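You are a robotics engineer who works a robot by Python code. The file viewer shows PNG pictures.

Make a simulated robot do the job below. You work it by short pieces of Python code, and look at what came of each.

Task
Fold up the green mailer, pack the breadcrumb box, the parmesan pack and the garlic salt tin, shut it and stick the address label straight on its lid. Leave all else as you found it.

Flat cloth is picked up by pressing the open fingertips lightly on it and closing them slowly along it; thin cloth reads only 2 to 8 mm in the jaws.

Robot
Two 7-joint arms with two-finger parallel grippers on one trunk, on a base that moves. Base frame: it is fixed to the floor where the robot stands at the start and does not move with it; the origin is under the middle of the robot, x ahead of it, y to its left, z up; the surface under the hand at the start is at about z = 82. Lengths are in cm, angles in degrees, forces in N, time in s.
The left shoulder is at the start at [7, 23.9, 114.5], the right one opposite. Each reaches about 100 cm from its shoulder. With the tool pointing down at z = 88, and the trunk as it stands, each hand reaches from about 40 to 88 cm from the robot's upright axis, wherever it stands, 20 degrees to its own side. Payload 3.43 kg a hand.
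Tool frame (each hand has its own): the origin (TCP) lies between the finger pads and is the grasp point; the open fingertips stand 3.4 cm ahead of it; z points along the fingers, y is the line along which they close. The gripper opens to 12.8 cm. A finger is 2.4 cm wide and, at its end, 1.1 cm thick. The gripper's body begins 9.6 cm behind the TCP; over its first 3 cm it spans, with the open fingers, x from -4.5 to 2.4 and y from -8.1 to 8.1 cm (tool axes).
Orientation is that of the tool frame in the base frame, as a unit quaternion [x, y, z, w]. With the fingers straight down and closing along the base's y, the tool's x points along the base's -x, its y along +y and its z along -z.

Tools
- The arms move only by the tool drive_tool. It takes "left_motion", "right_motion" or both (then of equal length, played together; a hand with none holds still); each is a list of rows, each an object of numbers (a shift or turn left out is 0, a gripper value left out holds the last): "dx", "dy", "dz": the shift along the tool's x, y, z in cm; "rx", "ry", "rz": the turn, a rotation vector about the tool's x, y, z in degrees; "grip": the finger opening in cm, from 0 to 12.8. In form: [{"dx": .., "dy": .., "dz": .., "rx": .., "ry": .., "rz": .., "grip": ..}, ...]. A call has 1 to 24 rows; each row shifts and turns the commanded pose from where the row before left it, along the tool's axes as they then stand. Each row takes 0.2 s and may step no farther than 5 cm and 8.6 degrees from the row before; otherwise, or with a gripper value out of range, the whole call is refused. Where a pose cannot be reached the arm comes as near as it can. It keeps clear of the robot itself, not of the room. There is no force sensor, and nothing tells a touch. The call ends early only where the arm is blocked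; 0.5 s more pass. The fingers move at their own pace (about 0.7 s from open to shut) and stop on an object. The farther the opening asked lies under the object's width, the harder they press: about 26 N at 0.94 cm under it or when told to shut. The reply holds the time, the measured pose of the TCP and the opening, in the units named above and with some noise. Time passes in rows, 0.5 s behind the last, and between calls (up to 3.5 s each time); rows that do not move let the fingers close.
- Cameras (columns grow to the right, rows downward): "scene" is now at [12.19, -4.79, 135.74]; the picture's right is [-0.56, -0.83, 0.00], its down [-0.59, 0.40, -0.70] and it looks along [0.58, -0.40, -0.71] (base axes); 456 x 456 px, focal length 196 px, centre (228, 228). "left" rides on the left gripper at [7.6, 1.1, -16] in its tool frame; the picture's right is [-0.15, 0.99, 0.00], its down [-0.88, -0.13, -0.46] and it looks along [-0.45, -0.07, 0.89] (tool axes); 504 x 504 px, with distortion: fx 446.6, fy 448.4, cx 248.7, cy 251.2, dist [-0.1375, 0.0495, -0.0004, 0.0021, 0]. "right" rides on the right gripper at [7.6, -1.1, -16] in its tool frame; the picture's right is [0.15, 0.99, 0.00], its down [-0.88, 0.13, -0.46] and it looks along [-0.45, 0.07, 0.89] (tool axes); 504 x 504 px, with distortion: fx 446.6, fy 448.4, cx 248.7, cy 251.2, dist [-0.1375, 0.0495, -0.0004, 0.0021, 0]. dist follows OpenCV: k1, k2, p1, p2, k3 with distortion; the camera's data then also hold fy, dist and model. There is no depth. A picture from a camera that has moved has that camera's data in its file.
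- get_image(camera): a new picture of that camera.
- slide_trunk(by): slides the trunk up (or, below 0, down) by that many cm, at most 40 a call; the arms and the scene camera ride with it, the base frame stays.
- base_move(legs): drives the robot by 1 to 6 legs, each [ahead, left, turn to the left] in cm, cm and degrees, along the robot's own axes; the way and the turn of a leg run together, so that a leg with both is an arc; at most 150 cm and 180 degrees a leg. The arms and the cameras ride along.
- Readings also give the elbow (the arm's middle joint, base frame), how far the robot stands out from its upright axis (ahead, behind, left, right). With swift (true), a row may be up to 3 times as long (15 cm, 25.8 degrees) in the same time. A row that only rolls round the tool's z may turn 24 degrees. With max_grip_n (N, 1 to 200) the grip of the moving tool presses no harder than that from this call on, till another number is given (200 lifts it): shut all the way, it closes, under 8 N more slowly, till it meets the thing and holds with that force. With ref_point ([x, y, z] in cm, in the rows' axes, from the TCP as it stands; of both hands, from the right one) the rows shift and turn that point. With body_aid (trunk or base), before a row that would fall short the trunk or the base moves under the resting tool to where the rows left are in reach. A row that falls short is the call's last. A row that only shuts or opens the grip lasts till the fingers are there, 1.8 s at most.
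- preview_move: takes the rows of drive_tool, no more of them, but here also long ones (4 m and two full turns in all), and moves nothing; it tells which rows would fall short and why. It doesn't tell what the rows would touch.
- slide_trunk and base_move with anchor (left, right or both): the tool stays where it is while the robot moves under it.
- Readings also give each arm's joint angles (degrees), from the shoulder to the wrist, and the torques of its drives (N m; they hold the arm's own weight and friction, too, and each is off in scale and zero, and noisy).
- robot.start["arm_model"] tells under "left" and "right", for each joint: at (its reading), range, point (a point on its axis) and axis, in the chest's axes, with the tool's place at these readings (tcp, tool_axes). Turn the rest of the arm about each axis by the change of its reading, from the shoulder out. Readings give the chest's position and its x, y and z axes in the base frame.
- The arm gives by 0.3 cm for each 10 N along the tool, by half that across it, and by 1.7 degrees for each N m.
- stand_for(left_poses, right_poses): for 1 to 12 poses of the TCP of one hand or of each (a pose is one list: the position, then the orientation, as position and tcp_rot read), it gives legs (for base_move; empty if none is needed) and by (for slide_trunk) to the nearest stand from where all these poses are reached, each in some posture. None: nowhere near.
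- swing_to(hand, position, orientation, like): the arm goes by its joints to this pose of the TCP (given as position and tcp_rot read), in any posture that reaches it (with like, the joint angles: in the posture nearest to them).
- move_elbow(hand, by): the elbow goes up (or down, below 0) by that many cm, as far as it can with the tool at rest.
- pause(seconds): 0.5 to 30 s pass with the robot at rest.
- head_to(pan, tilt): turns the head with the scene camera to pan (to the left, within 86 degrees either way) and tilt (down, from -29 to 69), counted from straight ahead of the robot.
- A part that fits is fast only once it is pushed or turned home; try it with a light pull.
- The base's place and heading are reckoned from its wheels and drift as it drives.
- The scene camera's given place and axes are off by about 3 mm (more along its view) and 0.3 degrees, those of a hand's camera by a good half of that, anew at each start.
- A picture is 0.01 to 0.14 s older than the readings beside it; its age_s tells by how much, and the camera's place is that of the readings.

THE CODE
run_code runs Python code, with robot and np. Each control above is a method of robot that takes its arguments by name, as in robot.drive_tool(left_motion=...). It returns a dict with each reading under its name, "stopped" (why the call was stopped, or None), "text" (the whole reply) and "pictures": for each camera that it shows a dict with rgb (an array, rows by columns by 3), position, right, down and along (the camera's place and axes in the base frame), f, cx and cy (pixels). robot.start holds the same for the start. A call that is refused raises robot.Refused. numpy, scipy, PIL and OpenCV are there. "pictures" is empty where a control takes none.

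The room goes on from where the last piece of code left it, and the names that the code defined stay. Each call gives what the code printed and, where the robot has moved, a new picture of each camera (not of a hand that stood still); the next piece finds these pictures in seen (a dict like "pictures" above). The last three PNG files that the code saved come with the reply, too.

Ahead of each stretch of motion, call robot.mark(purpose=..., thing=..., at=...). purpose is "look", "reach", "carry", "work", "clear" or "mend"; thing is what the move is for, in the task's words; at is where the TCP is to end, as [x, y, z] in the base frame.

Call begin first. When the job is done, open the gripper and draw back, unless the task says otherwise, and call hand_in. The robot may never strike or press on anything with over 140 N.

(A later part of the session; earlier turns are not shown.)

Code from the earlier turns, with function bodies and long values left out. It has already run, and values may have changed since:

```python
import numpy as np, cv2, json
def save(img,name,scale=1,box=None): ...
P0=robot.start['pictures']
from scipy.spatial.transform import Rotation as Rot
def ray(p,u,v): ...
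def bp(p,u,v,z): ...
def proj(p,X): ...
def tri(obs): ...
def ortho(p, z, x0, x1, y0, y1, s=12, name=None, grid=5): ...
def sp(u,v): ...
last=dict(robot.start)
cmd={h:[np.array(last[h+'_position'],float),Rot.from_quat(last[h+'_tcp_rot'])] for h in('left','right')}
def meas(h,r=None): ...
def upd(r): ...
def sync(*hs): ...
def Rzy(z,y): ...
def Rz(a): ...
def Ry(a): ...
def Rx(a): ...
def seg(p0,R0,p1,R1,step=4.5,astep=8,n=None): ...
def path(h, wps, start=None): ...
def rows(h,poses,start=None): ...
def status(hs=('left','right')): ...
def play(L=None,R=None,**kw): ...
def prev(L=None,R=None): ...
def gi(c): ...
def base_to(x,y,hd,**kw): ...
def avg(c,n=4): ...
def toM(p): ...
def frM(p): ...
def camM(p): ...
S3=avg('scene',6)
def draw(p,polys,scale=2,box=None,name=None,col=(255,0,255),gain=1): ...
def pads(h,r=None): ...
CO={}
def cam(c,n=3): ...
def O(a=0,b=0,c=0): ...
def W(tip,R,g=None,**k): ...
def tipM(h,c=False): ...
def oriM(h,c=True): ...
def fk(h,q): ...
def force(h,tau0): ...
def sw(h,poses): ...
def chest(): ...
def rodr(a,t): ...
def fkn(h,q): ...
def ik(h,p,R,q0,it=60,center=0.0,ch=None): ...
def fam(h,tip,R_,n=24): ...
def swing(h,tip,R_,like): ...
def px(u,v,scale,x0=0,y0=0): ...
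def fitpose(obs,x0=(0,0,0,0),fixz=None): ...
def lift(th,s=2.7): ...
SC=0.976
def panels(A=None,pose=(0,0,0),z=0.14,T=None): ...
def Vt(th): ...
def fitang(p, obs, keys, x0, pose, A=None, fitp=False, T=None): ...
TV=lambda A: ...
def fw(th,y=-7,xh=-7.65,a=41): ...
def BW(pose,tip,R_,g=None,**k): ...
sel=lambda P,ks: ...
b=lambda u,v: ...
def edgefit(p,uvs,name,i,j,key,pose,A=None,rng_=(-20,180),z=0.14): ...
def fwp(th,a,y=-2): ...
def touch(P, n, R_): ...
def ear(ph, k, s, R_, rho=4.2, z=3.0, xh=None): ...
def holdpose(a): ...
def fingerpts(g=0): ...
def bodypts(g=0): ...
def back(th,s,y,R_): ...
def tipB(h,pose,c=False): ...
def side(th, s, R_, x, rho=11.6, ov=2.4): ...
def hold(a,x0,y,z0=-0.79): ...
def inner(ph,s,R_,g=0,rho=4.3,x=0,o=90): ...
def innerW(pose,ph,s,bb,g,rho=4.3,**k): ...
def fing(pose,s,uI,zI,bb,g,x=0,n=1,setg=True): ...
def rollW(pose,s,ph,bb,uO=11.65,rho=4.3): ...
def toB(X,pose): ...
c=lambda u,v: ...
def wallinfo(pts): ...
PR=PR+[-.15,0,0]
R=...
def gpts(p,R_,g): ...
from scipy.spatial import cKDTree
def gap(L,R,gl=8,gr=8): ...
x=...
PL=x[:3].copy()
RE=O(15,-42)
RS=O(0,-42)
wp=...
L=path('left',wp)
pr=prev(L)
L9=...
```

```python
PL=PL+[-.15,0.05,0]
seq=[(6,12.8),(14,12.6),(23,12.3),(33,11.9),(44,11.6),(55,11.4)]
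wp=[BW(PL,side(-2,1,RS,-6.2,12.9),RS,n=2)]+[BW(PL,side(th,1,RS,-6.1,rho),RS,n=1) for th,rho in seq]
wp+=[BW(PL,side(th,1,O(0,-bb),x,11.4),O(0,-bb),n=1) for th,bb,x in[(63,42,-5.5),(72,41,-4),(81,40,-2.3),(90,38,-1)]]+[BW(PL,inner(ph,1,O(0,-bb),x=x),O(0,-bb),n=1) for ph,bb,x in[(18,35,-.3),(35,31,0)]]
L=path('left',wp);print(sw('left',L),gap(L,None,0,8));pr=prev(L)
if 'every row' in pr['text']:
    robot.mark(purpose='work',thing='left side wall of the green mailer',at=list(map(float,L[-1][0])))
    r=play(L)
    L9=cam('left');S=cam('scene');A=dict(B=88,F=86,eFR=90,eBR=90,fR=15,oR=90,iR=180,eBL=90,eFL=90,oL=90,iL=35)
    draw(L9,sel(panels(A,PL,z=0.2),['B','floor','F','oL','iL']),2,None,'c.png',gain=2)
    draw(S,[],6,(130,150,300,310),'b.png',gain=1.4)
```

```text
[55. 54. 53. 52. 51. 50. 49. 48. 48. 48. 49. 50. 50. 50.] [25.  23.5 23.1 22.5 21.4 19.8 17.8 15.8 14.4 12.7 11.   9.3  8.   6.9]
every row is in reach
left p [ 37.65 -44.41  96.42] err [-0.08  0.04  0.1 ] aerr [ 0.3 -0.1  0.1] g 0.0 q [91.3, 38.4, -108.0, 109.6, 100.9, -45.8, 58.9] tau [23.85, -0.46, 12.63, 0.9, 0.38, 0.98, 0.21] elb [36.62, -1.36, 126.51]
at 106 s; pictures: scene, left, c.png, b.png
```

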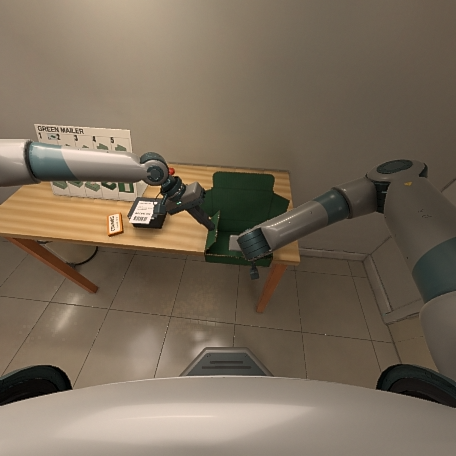

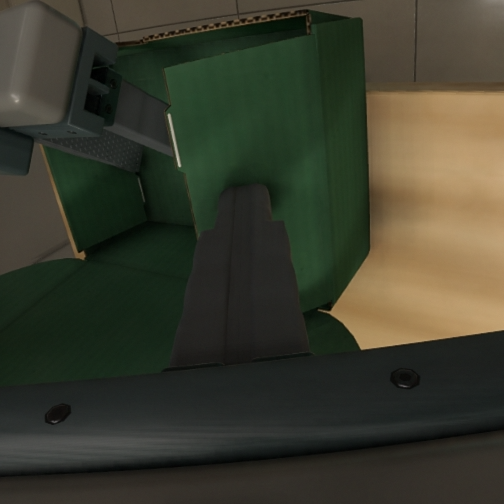

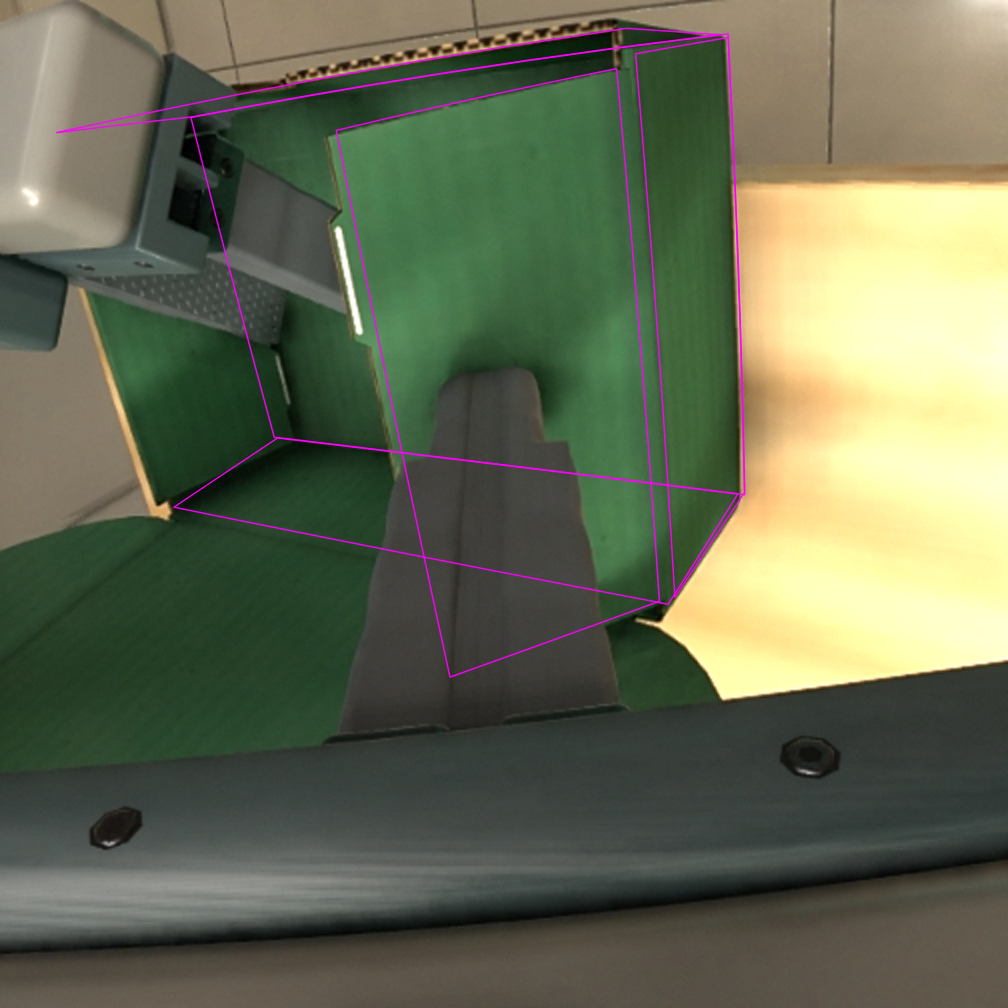

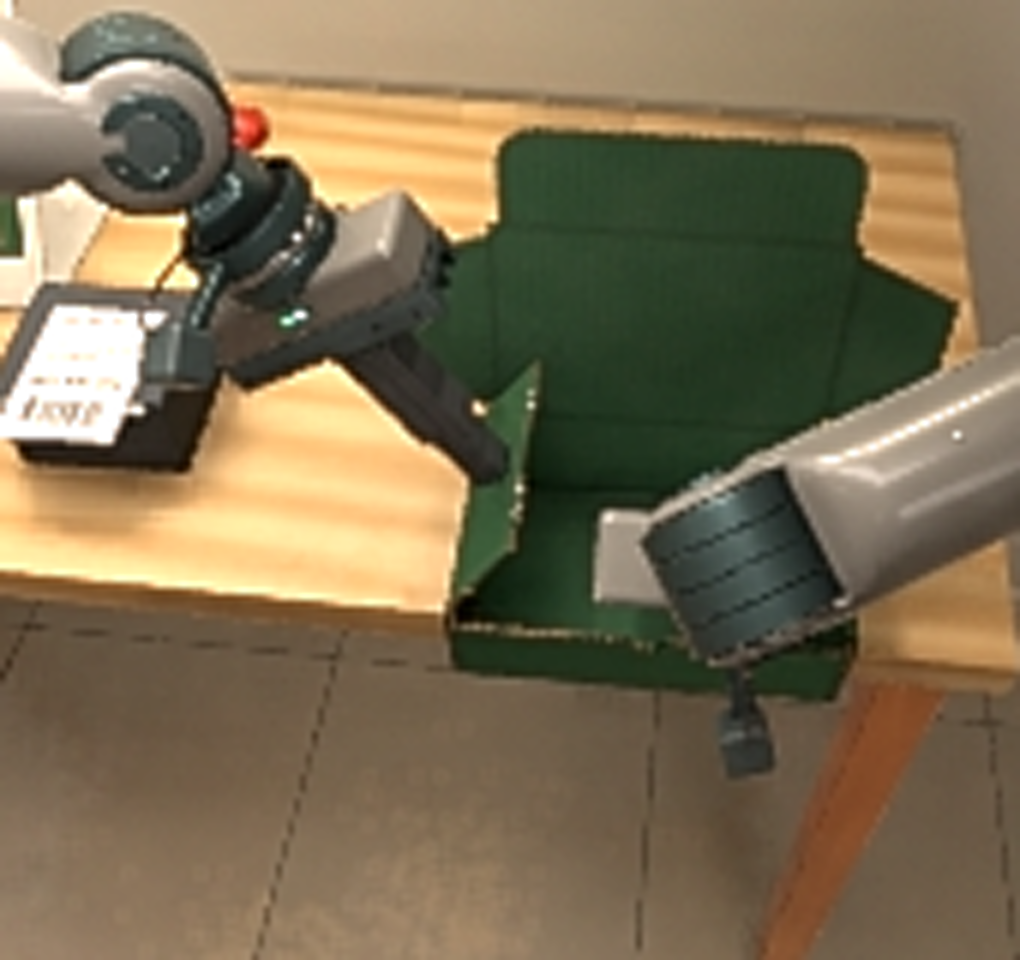

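```python
seq=[(42,28,1.6),(49,24,3.6),(56,20,5.6),(65,16,7.2),(76,12,7.6)]
wp=[innerW(PL,ph,1,bb,g) for ph,bb,g in seq]+[fing(PL,1,6.65,7.6,9,7.6),fing(PL,1,6.6,6.95,8,7.6),fing(PL,1,6.6,6.9,8,6.7),fing(PL,1,6.6,6.9,8,5.9),fing(PL,1,6.6,6.7,8,5.2)]
wp+=[rollW(PL,1,ph,bb,11.5) for ph,bb in[(106,6),(116,4),(126,2),(136,1),(146,0)]]
L=path('left',wp);print(gap(L,None,7,8));pr=prev(L)
if 'every row' in pr['text']:
    robot.mark(purpose='work',thing='left inner wall of the green mailer',at=list(map(float,L[-1][0])))
    r=play(L)
    draw(L9,[],8,(0,120,180,270),'b.png',gain=3)
    L9=cam('left');A.update(iL=146)
    draw(L9,sel(panels(A,PL,z=0.2),['B','floor','F','oL','iL']),2,None,'c.png',gain=2.2)
```

```text
106 6.7 6.28 4.82
116 6.91 5.53 4.6
126 7.25 4.82 4.25
136 7.7 4.18 3.8
146 8.25 3.64 3.25
[4.4 4.7 5.3 5.6 5.1 4.8 4.6 4.4 4.1 3.9 3.4 3.1 2.6 2.1 1.7]
every row is in reach
left p [ 37.54 -45.48  89.24] err [ 0.14 -0.09  0.15] aerr [ 0.1  0.1 -0. ] g 3.25 q [96.0, 18.1, -120.1, 103.5, 89.1, -61.3, 79.5] tau [23.38, 0.95, 9.22, -0.51, 0.08, -0.17, 0.13] elb [38.81, -16.07, 128.97]
at 110 s; pictures: scene, left, b.png, c.png
```

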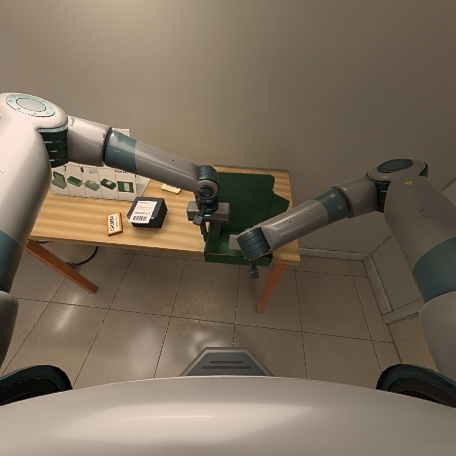

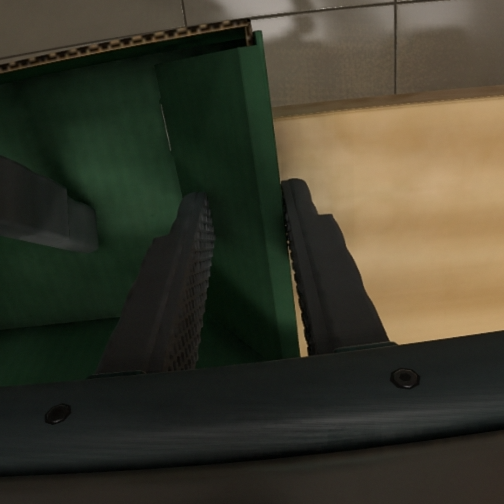

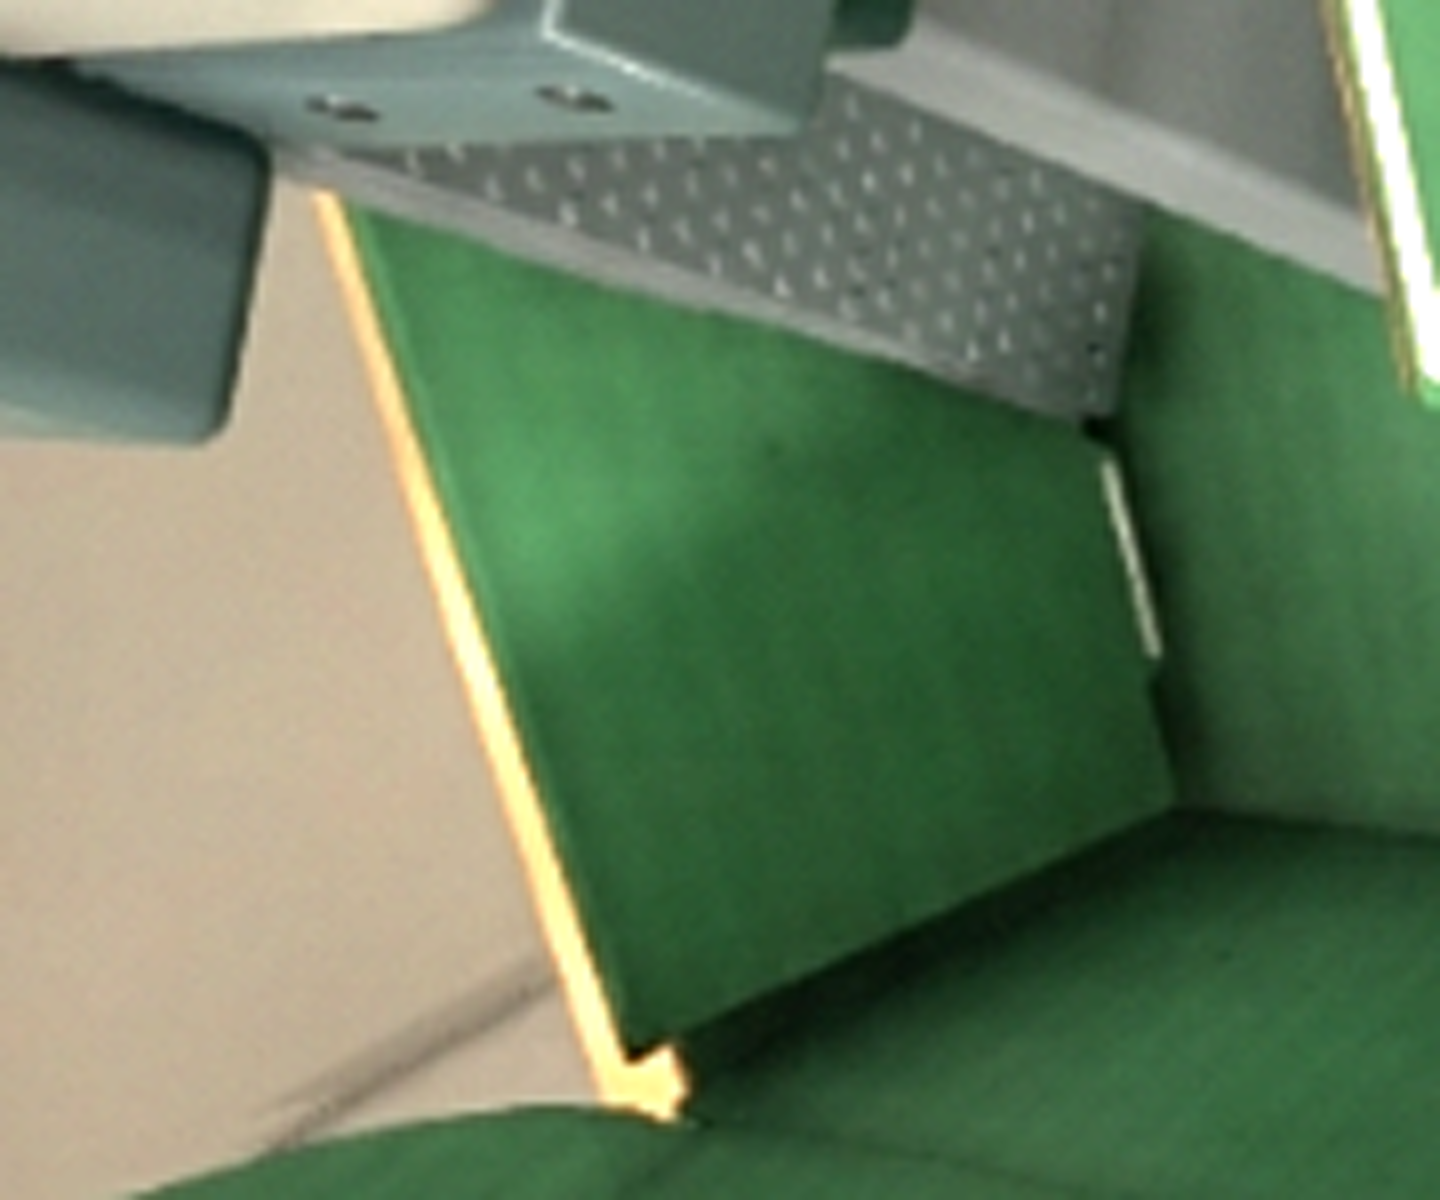

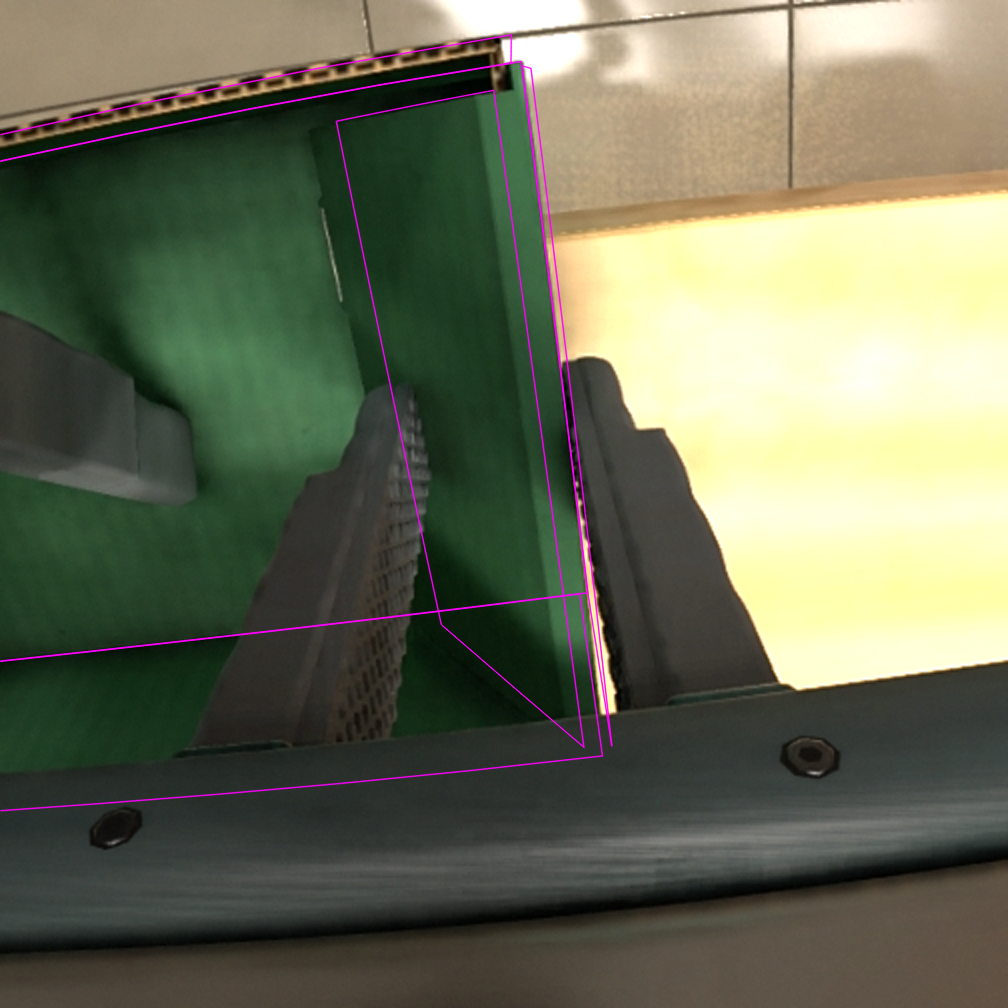

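```python
wp=[fing(PL,1,8.1,2.5,0,3.45),fing(PL,1,8.0,1.5,0,3.45,setg=False),fing(PL,1,8.0,0.75,0,3.45,n=2,setg=False),
    BW(PL,[0,10.15,0.75],O(),2.8,n=1),BW(PL,[0,10.5,0.85],O(),2.1,n=1),BW(PL,[0,10.8,0.95],O(),1.4,n=1),BW(PL,[0,10.95,1.05],O(),0,n=3)]
L=path('left',wp);print(gap(L,None,3,8));pr=prev(L)
if 'every row' in pr['text']:
    r=play(L);print(tipB('left',PL))
    L9=cam('left');draw(L9,[],3,(100,0,350,330),'c.png',gain=2.2)
```

```text
[1.5 1.5 1.2 0.9 1.3 1.6 1.9 2.  2.  2.1]
every row is in reach
left p [ 37.85 -44.41  86.73] err [ 0.09 -0.04  0.23] aerr [ 0.1 -0.  -0.1] g 0.87 q [93.5, 18.9, -121.0, 102.6, 86.4, -60.2, 79.0] tau [21.95, -1.66, 9.44, 1.37, 0.51, 0.22, 0.21] elb [38.82, -15.12, 127.44]
[ 0.09477092 10.94983969  1.2800068 ]
at 113 s; pictures: scene, left, c.png
```

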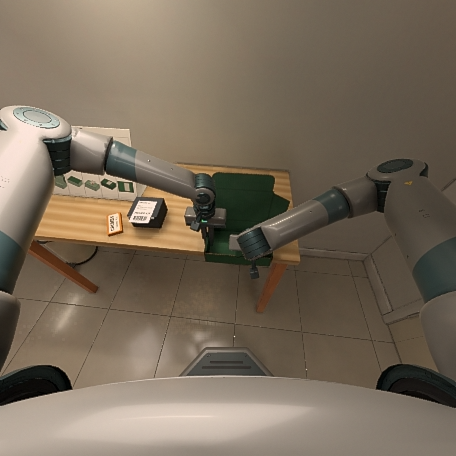

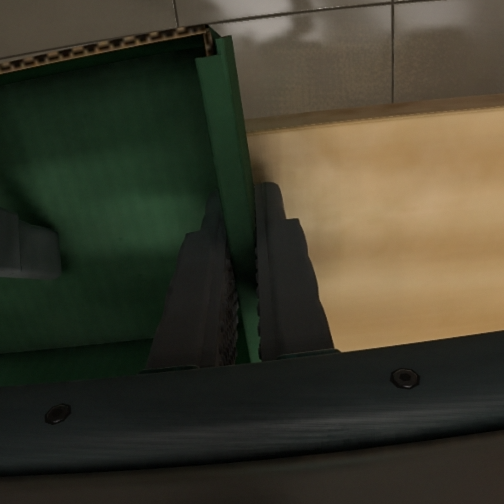

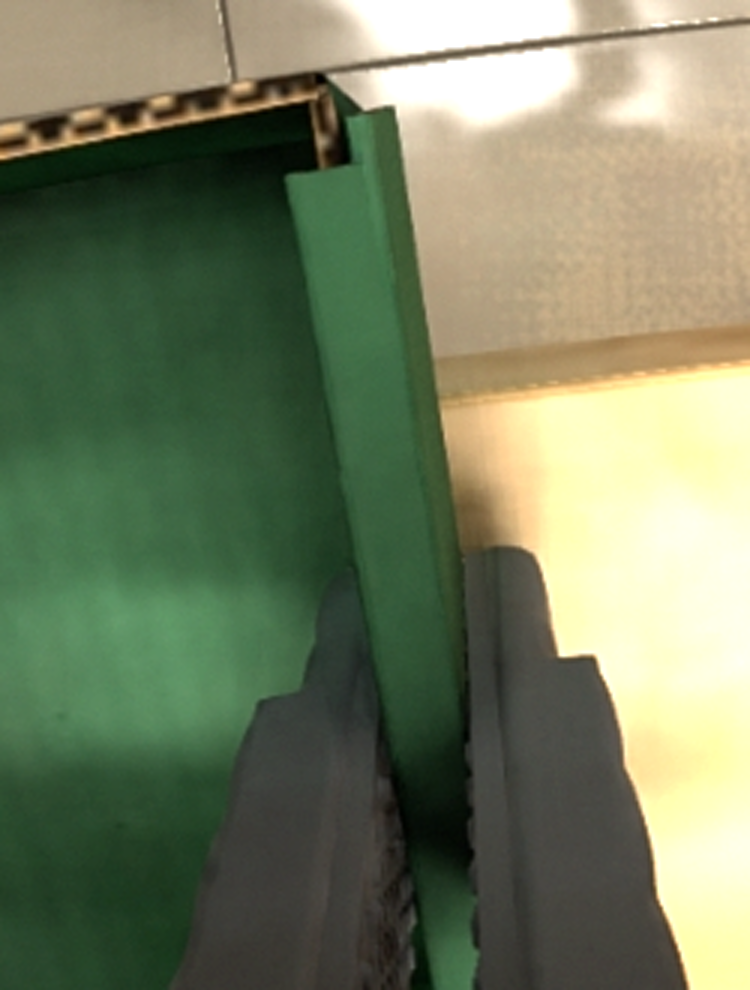

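```python
PR=PL+[0.05,0.1,0]
sh=np.r_[Rz(PL[2]).apply([6.5,0,0])[:2],0];PL2=PL+sh;PR2=PR+sh
yR=tipB('right',PR,True);print(yR)
R=path('right',[BW(PR,[yR[0],yR[1],1.7],O(32),n=2),BW(PR2,[1.1,-4.2,1.7],O(32),n=4),BW(PR2,hold(32,1.27,-4.2),O(32),n=2),dict(n=5)])
L=path('left',[BW(PL,[0,10.95,1.3],O(),n=2),BW(PL2,[0,10.95,1.3],O(),n=4),BW(PL2,[0,10.95,0.9],O(),n=2),BW(PL2,[0,11.0,1.2],O(),3.6,n=3),BW(PL2,[0,10.6,5],O(),n=2)])
print(gap(L,R,3,8));pr=prev(L,R)
if 'every row' in pr['text']:
    robot.mark(purpose='carry',thing='green mailer',at=list(map(float,L[5][0])))
    r=play(L,R);PL,PR=PL2,PR2
    L9=cam('left');S=cam('scene');A.update(iL=180)
    draw(L9,sel(panels(A,PL,z=0.2),['B','floor','F','oL']),2,None,'c.png',gain=2.2)
    draw(S,panels(A,PR+[0.1,.5,0]).values(),6,(150,140,320,300),'b.png')
```

```text
[ 0.99631832 -4.03596155 -0.18059285]
[1.9 2.1 2.1 2.2 2.2 2.2 2.1 2.2 2.3 2.3 2.4 2.2 3. ]
every row is in reach
left p [ 43.84 -46.87  90.42] err [ 0.07  0.01 -0.03] aerr [ 0.1  0.1 -0.1] g 3.55 q [95.1, 16.9, -117.7, 91.3, 94.7, -63.8, 67.3] tau [26.65, 1.34, 10.38, -0.88, 0.16, -0.13, 0.14] elb [38.57, -16.65, 128.65]
right p [ 38.26 -60.55  85.74] err [ 0.04 -0.05  0.99] aerr [-0.2 -0.6 -0.1] g 7.96 q [82.2, 23.7, -115.6, 114.2, 37.2, -76.8, 111.3] tau [17.22, -1.29, 0.7, 0.18, 1.31, 1.8, 0.28] elb [18.13, -85.79, 119.57]
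at 116 s; pictures: scene, right, left, c.png, b.png
```

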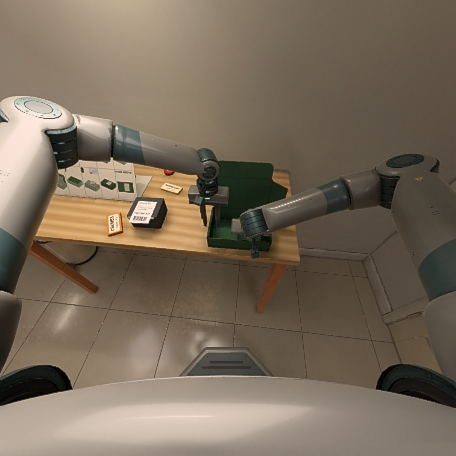

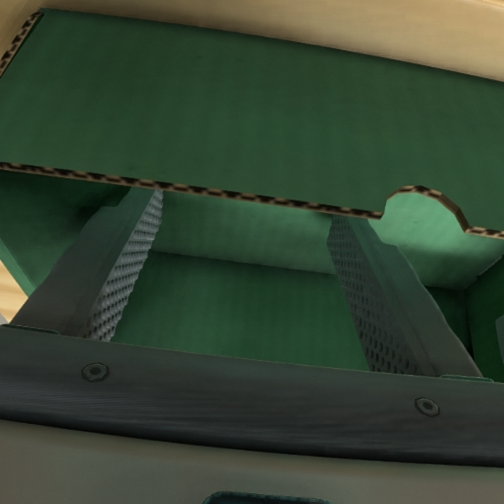

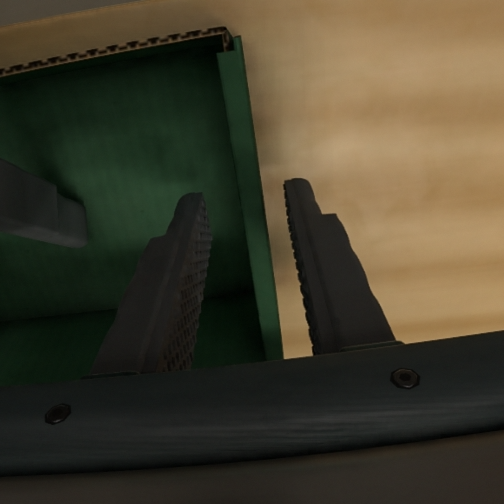

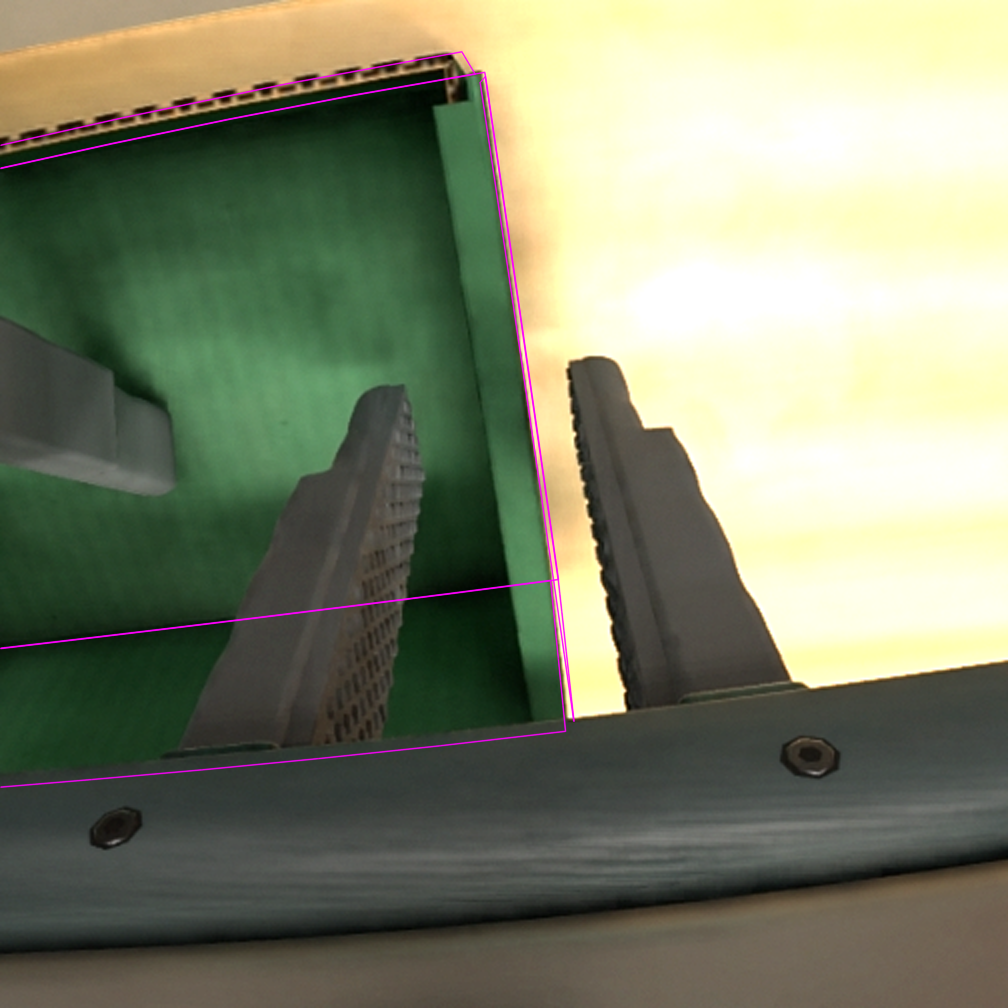

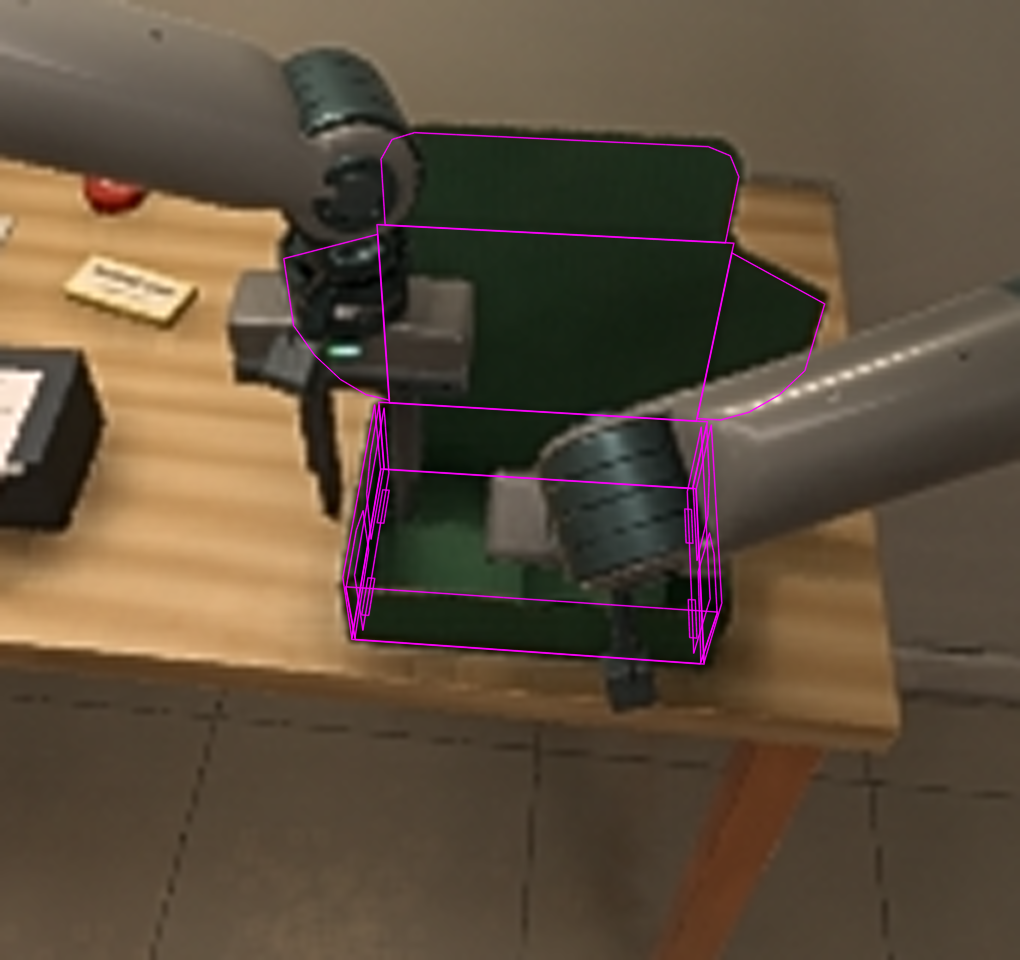

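```python
L=path('left',[BW(PL,[0,11,9],O(),n=2),W([-4,15,14],O(0,0,-4),7,n=3),W([-9,28,16],O(0,0,-4),n=4)])
R=path('right',[BW(PR,[0.2,-4.2,2.5],O(32),n=1),BW(PR,[-2,-4.5,9],O(26),n=2),W([-7,-18,14],O(12,0,-4),5,n=3),W([-10,-29,15],O(0,0,-4),n=3)])
print(gap(L,R,4,8));pr=prev(L,R)
if 'every row' in pr['text']:
    robot.mark(purpose='clear',thing='green mailer',at=list(map(float,L[-1][0])))
    r=play(L,R)
    Sa=cam('scene',6);La=cam('left');Ra=cam('right')
    robot.mark(purpose='reach',thing='breadcrumb box',at=list(map(float,frM([4,48,5]))))
    r=upd(robot.base_move(legs=[[14,0,0]]));print(r['stopped'],last['robot x, y, heading']);sync()
    Sb=cam('scene',6);Lb=cam('left');Rb=cam('right');print(Sb['position'],tipM('left'),tipM('right'))
    draw(Lb,[],2,None,'a.png',gain=1.5)
    ortho(Sb,0,-15,50,-25,70,11,'b.png')
```

```text
[ 3.2  3.2  5.3 11.3 17.2 23.5 30.3 37.1 43.9]
every row is in reach
left p [ 41.77 -23.39 101.35] err [ 0.05 -0.05 -0.1 ] aerr [ 0.1 -0.1 -0. ] g 6.95 q [110.9, 49.9, -120.9, 117.1, 95.3, -71.0, 58.7] tau [20.29, -3.39, 11.81, -0.91, 0.11, -0.26, 0.14] elb [31.57, 7.22, 135.93]
right p [ 26.29 -78.28 100.4 ] err [ 0.14 -0.1  -0.05] aerr [ 0.3 -0.1  0.1] g 4.96 q [101.0, 54.5, -108.8, 118.5, 90.8, -77.9, 66.7] tau [26.66, -3.04, 8.71, -0.17, -0.28, 0.26, 0.22] elb [1.2, -100.33, 131.05]
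None [-3.58, -40.18, -14.9]
[-3.53376921e+01 -1.81931354e-02  6.50000000e+01] [ 5.02271236 27.92119675 15.8700136 ] [  3.92888389 -29.16142719  14.8501157 ]
at 121 s; pictures: scene, right, left, a.png, b.png
```

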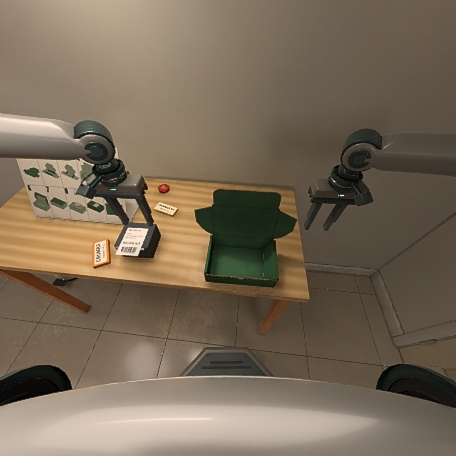

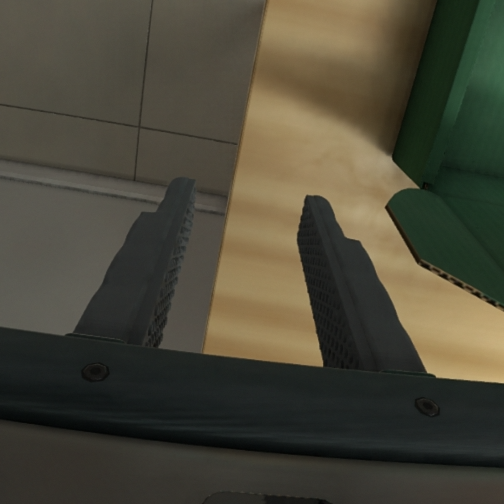

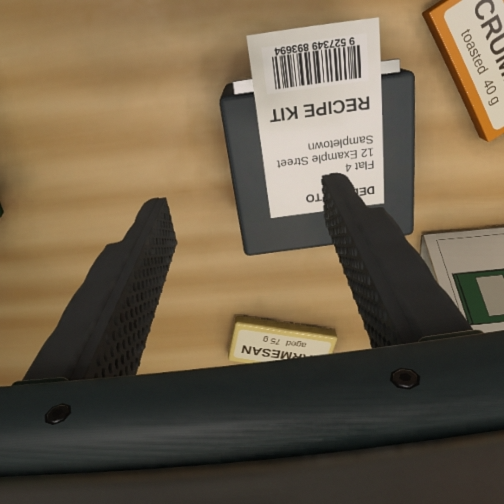

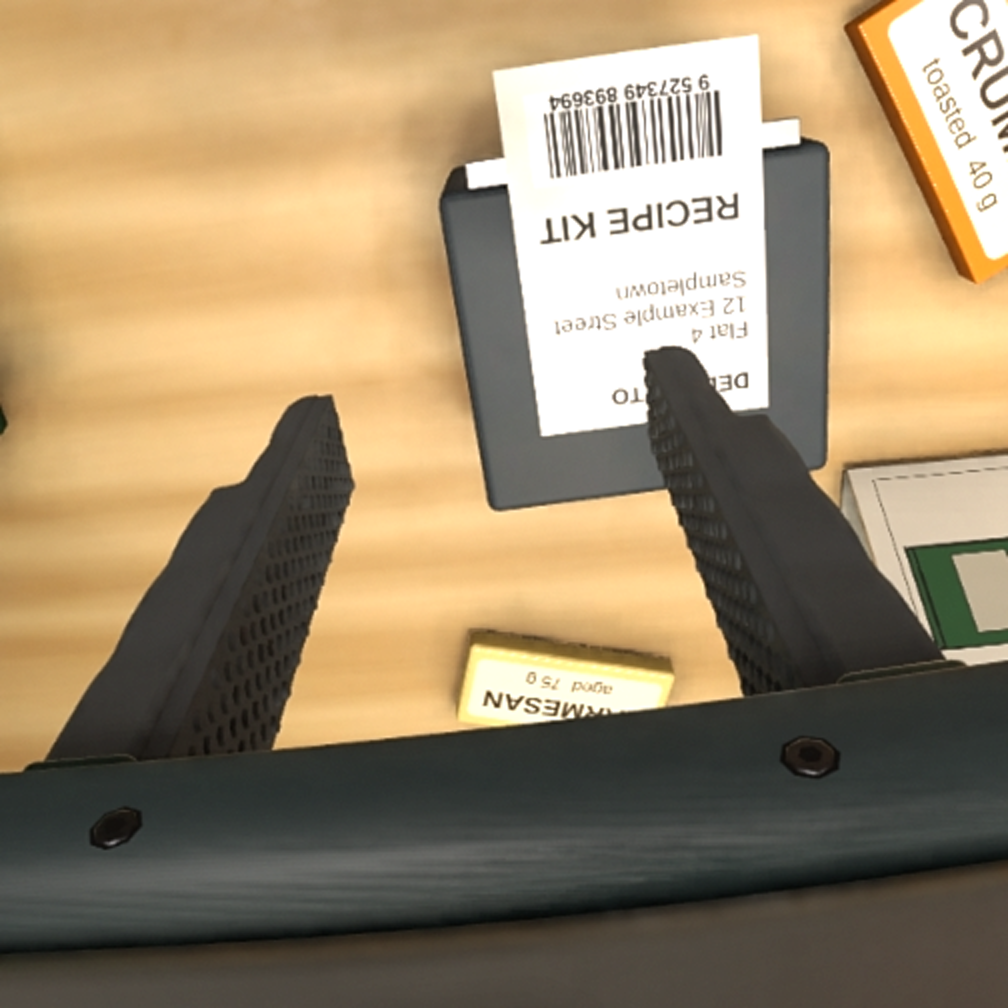

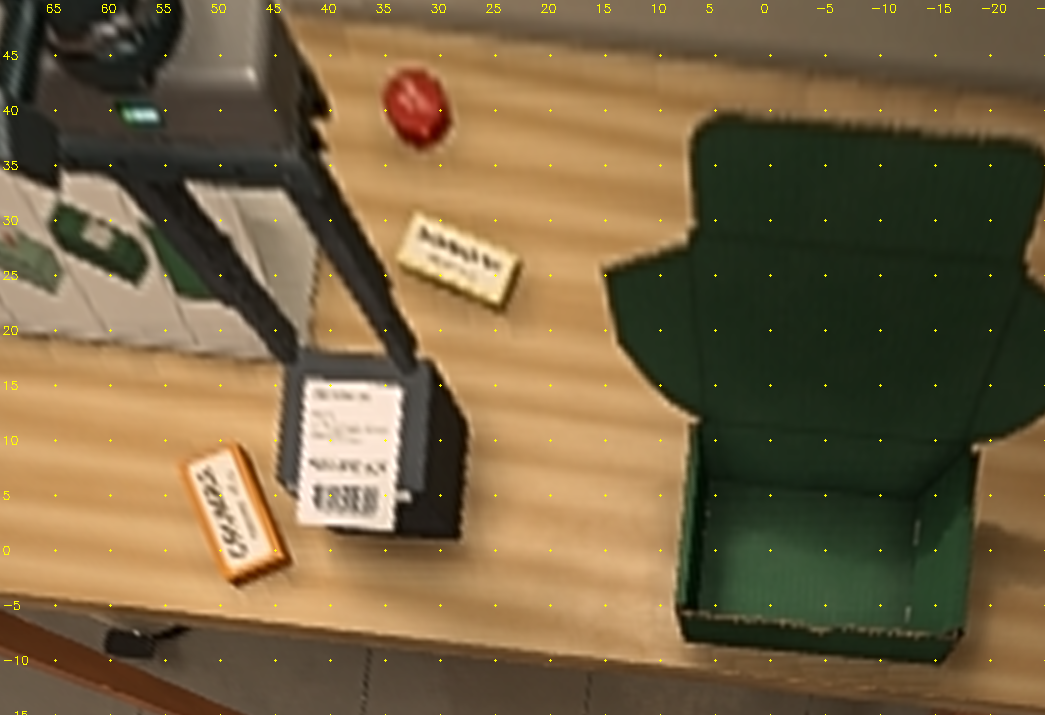

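```python
draw(La,[],2,None,'a.png',gain=1.5)
draw(Sb,[],7,(20,140,200,280),'b.png',gain=1.1)
draw(camM(S3),[],7,(0,90,180,240),'c.png',gain=1.1)
```

```text
at 121 s; pictures: a.png, b.png, c.png
```

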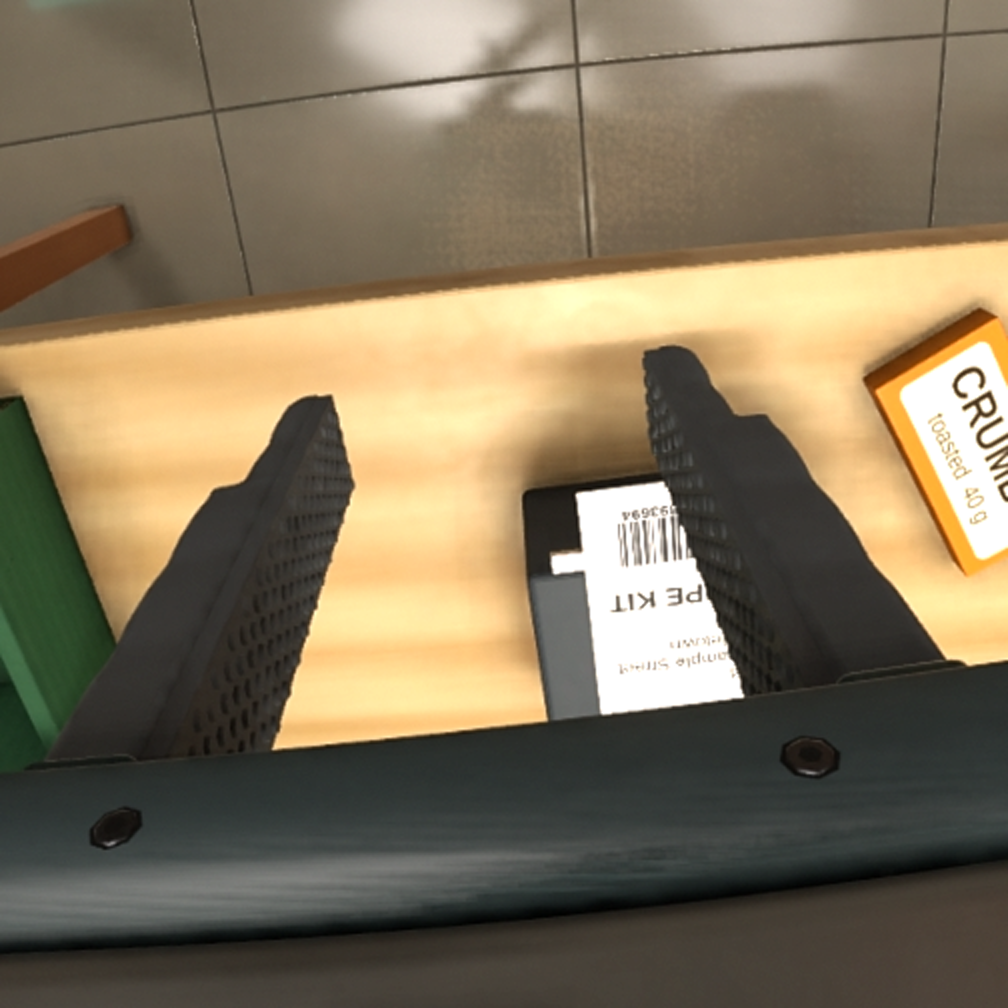

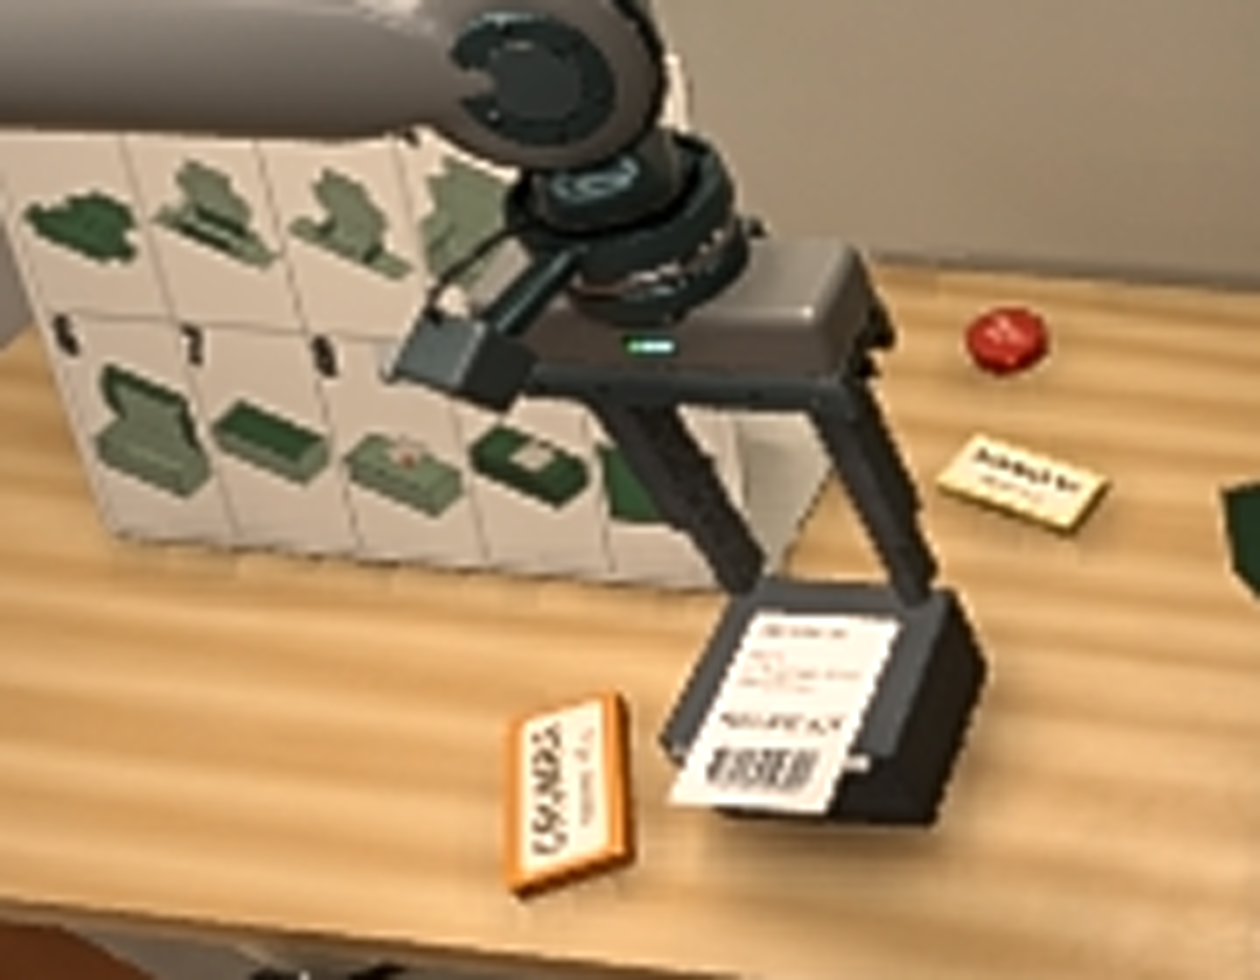

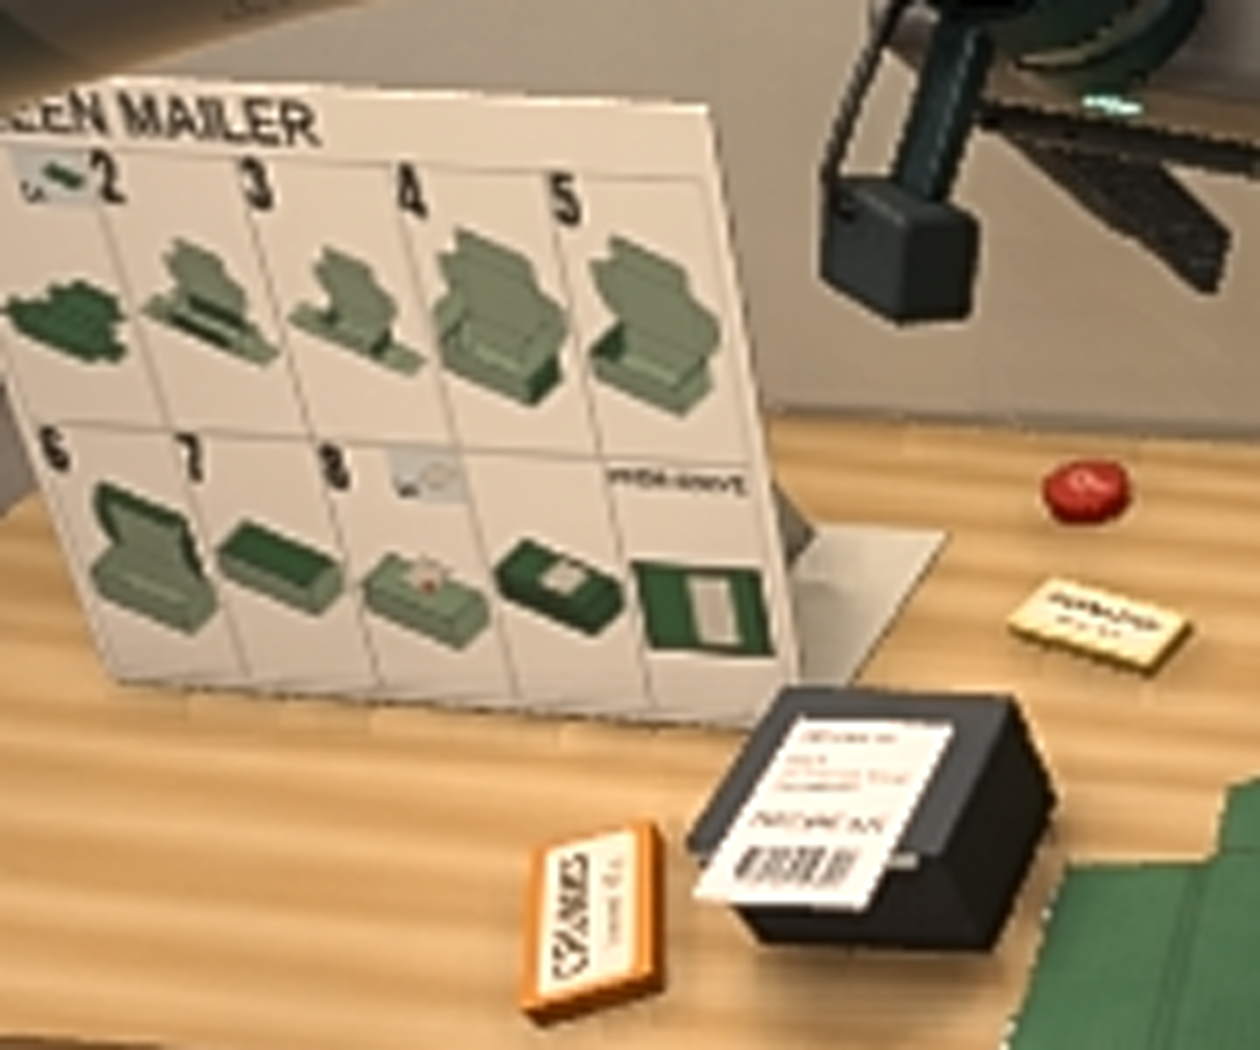

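```python
S3m=camM(S3);S0m=camM(P0['scene']);L0=dict(P0['left']);L0['position']=L0['position']+Rot.from_quat(robot.start['left_tcp_rot']).apply(CO['left']);L0m=camM(L0)
h2=lambda u,v:px(u,v,2)
def T(n_,*obs):
    X,e=tri([(p,*uv) for p,uv in obs]);print(n_,X.round(2),e);return X
T('label FR',(La,h2(574,492)),(Lb,h2(493,71)))
T('bar R',(La,h2(551,556)),(Lb,h2(465,165)))
T('KIT T',(La,h2(612,610)),(Lb,h2(541,243)))
T('crumb bottom FR',(La,h2(864,379)),(Lb,h2(846,28)))
T('crumb top BR',(La,h2(968,575)),(Lb,h2(977,282)))
s3=lambda u,v:px(u,v,7,0,90);sb=lambda u,v:px(u,v,7,20,140)
T('card TR',(S3m,s3(707,103)),(S0m,px(749,113,5,0,120)))
print('card base',bp(S3m,*s3(947,533),0).round(1),bp(Lb,*h2(845,466),0).round(1))
for z in(2.0,2.4):
    print(z,[bp(L0m,*h2(*uv),z).round(2).tolist() for uv in[(231,224),(353,183),(433,421),(322,453)]])
    print(z,[bp(Sb,*sb(*uv),z).round(2).tolist() for uv in[(622,846),(508,881),(505,722),(612,690)]])
print('crumb',bp(Lb,*h2(846,28),0).round(2),bp(Lb,*h2(858,22),2.2).round(2),bp(Lb,*h2(977,282),2.2).round(2))
print('parm',[bp(Lb,*h2(*uv),z).round(2).tolist() for uv,z in[((473,633),0),((671,659),0),((472,645),1.5),((674,675),1.5),((457,720),1.5)]])
print('parm S',[bp(Sb,*sb(*uv),1.5).round(2).tolist() for uv in[(937,480),(1072,525),(1110,480),(977,435)]])
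print('tin',bp(Sb,*sb(1006,335),1.8).round(2),bp(Sb,*sb(966,340),1.2).round(2),bp(Sb,*sb(1048,338),1.2).round(2),bp(S3m,*s3(1086,485),1.8).round(2))
for n_,uv in dict(FR=(493,71),FL=(758,35),BR=(540,436),BL=(768,408),dBR=(489,510),dFR=(440,200),dFL=(829,152),barR=(465,165),barL=(799,120)).items(): print(n_,bp(Lb,*h2(*uv),7.2).round(2))
x=fitang(Sb,[('F',1,px(0,0,1))][:0]+[],[],[],(0,0,0)) if False else None
draw(Sb,panels(A,PL+[0.1,.6,0]).values(),6,(170,170,320,300),'b.png')
```

```text
label FR [-2.32 29.37  7.14] [0.07, 0.07]
bar R [ 0.08 28.04  7.06] [0.02, 0.02]
KIT T [ 2.85 29.82  7.12] [0.0, 0.0]
crumb bottom FR [-1.15 42.27 -0.25] [0.05, 0.05]
crumb top BR [ 8.9  46.38  1.11] [0.04, 0.04]
card TR [33.15 41.28 26.05] [0.1, 0.1]
card base [36.  40.3  0. ] [16.4 41.1  0. ]
2.0 [[-1.66, 43.18, 2.0], [-3.75, 48.12, 2.0], [6.1, 52.18, 2.0], [8.19, 47.27, 2.0]]
2.0 [[-1.29, 43.09, 2.0], [-3.27, 48.13, 2.0], [6.36, 52.37, 2.0], [8.49, 47.3, 2.0]]
2.4 [[-1.73, 43.29, 2.4], [-3.8, 48.18, 2.4], [5.93, 52.19, 2.4], [8.01, 47.34, 2.4]]
2.4 [[-1.51, 42.82, 2.4], [-3.48, 47.82, 2.4], [6.09, 52.04, 2.4], [8.21, 47.0, 2.4]]
crumb [-1.16 42.23  0.  ] [-1.36 41.86  2.2 ] [ 8.54 45.88  2.2 ]
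parm [[21.33, 23.16, 0.0], [24.96, 32.2, 0.0], [20.95, 23.23, 1.5], [24.74, 32.11, 1.5], [25.13, 21.49, 1.5]]
parm S [[25.06, 33.12, 1.5], [21.23, 23.87, 1.5], [25.05, 22.11, 1.5], [29.1, 31.44, 1.5]]
tin [38.61 31.38  1.8 ] [38.79 34.37  1.2 ] [38.99 28.67  1.2 ] [38.56 31.26  1.8 ]
FR [-2.32 29.45  7.2 ]
FL [-1.73 37.08  7.2 ]
BR [ 9.12 28.52  7.2 ]
BL [ 9.77 36.21  7.2 ]
dBR [11.47 26.23  7.2 ]
dFR [ 0.9  27.09  7.2 ]
dFL [ 1.93 38.85  7.2 ]
barR [ 0.07 28.06  7.2 ]
barL [ 0.84 38.03  7.2 ]
at 121 s; pictures: b.png
```

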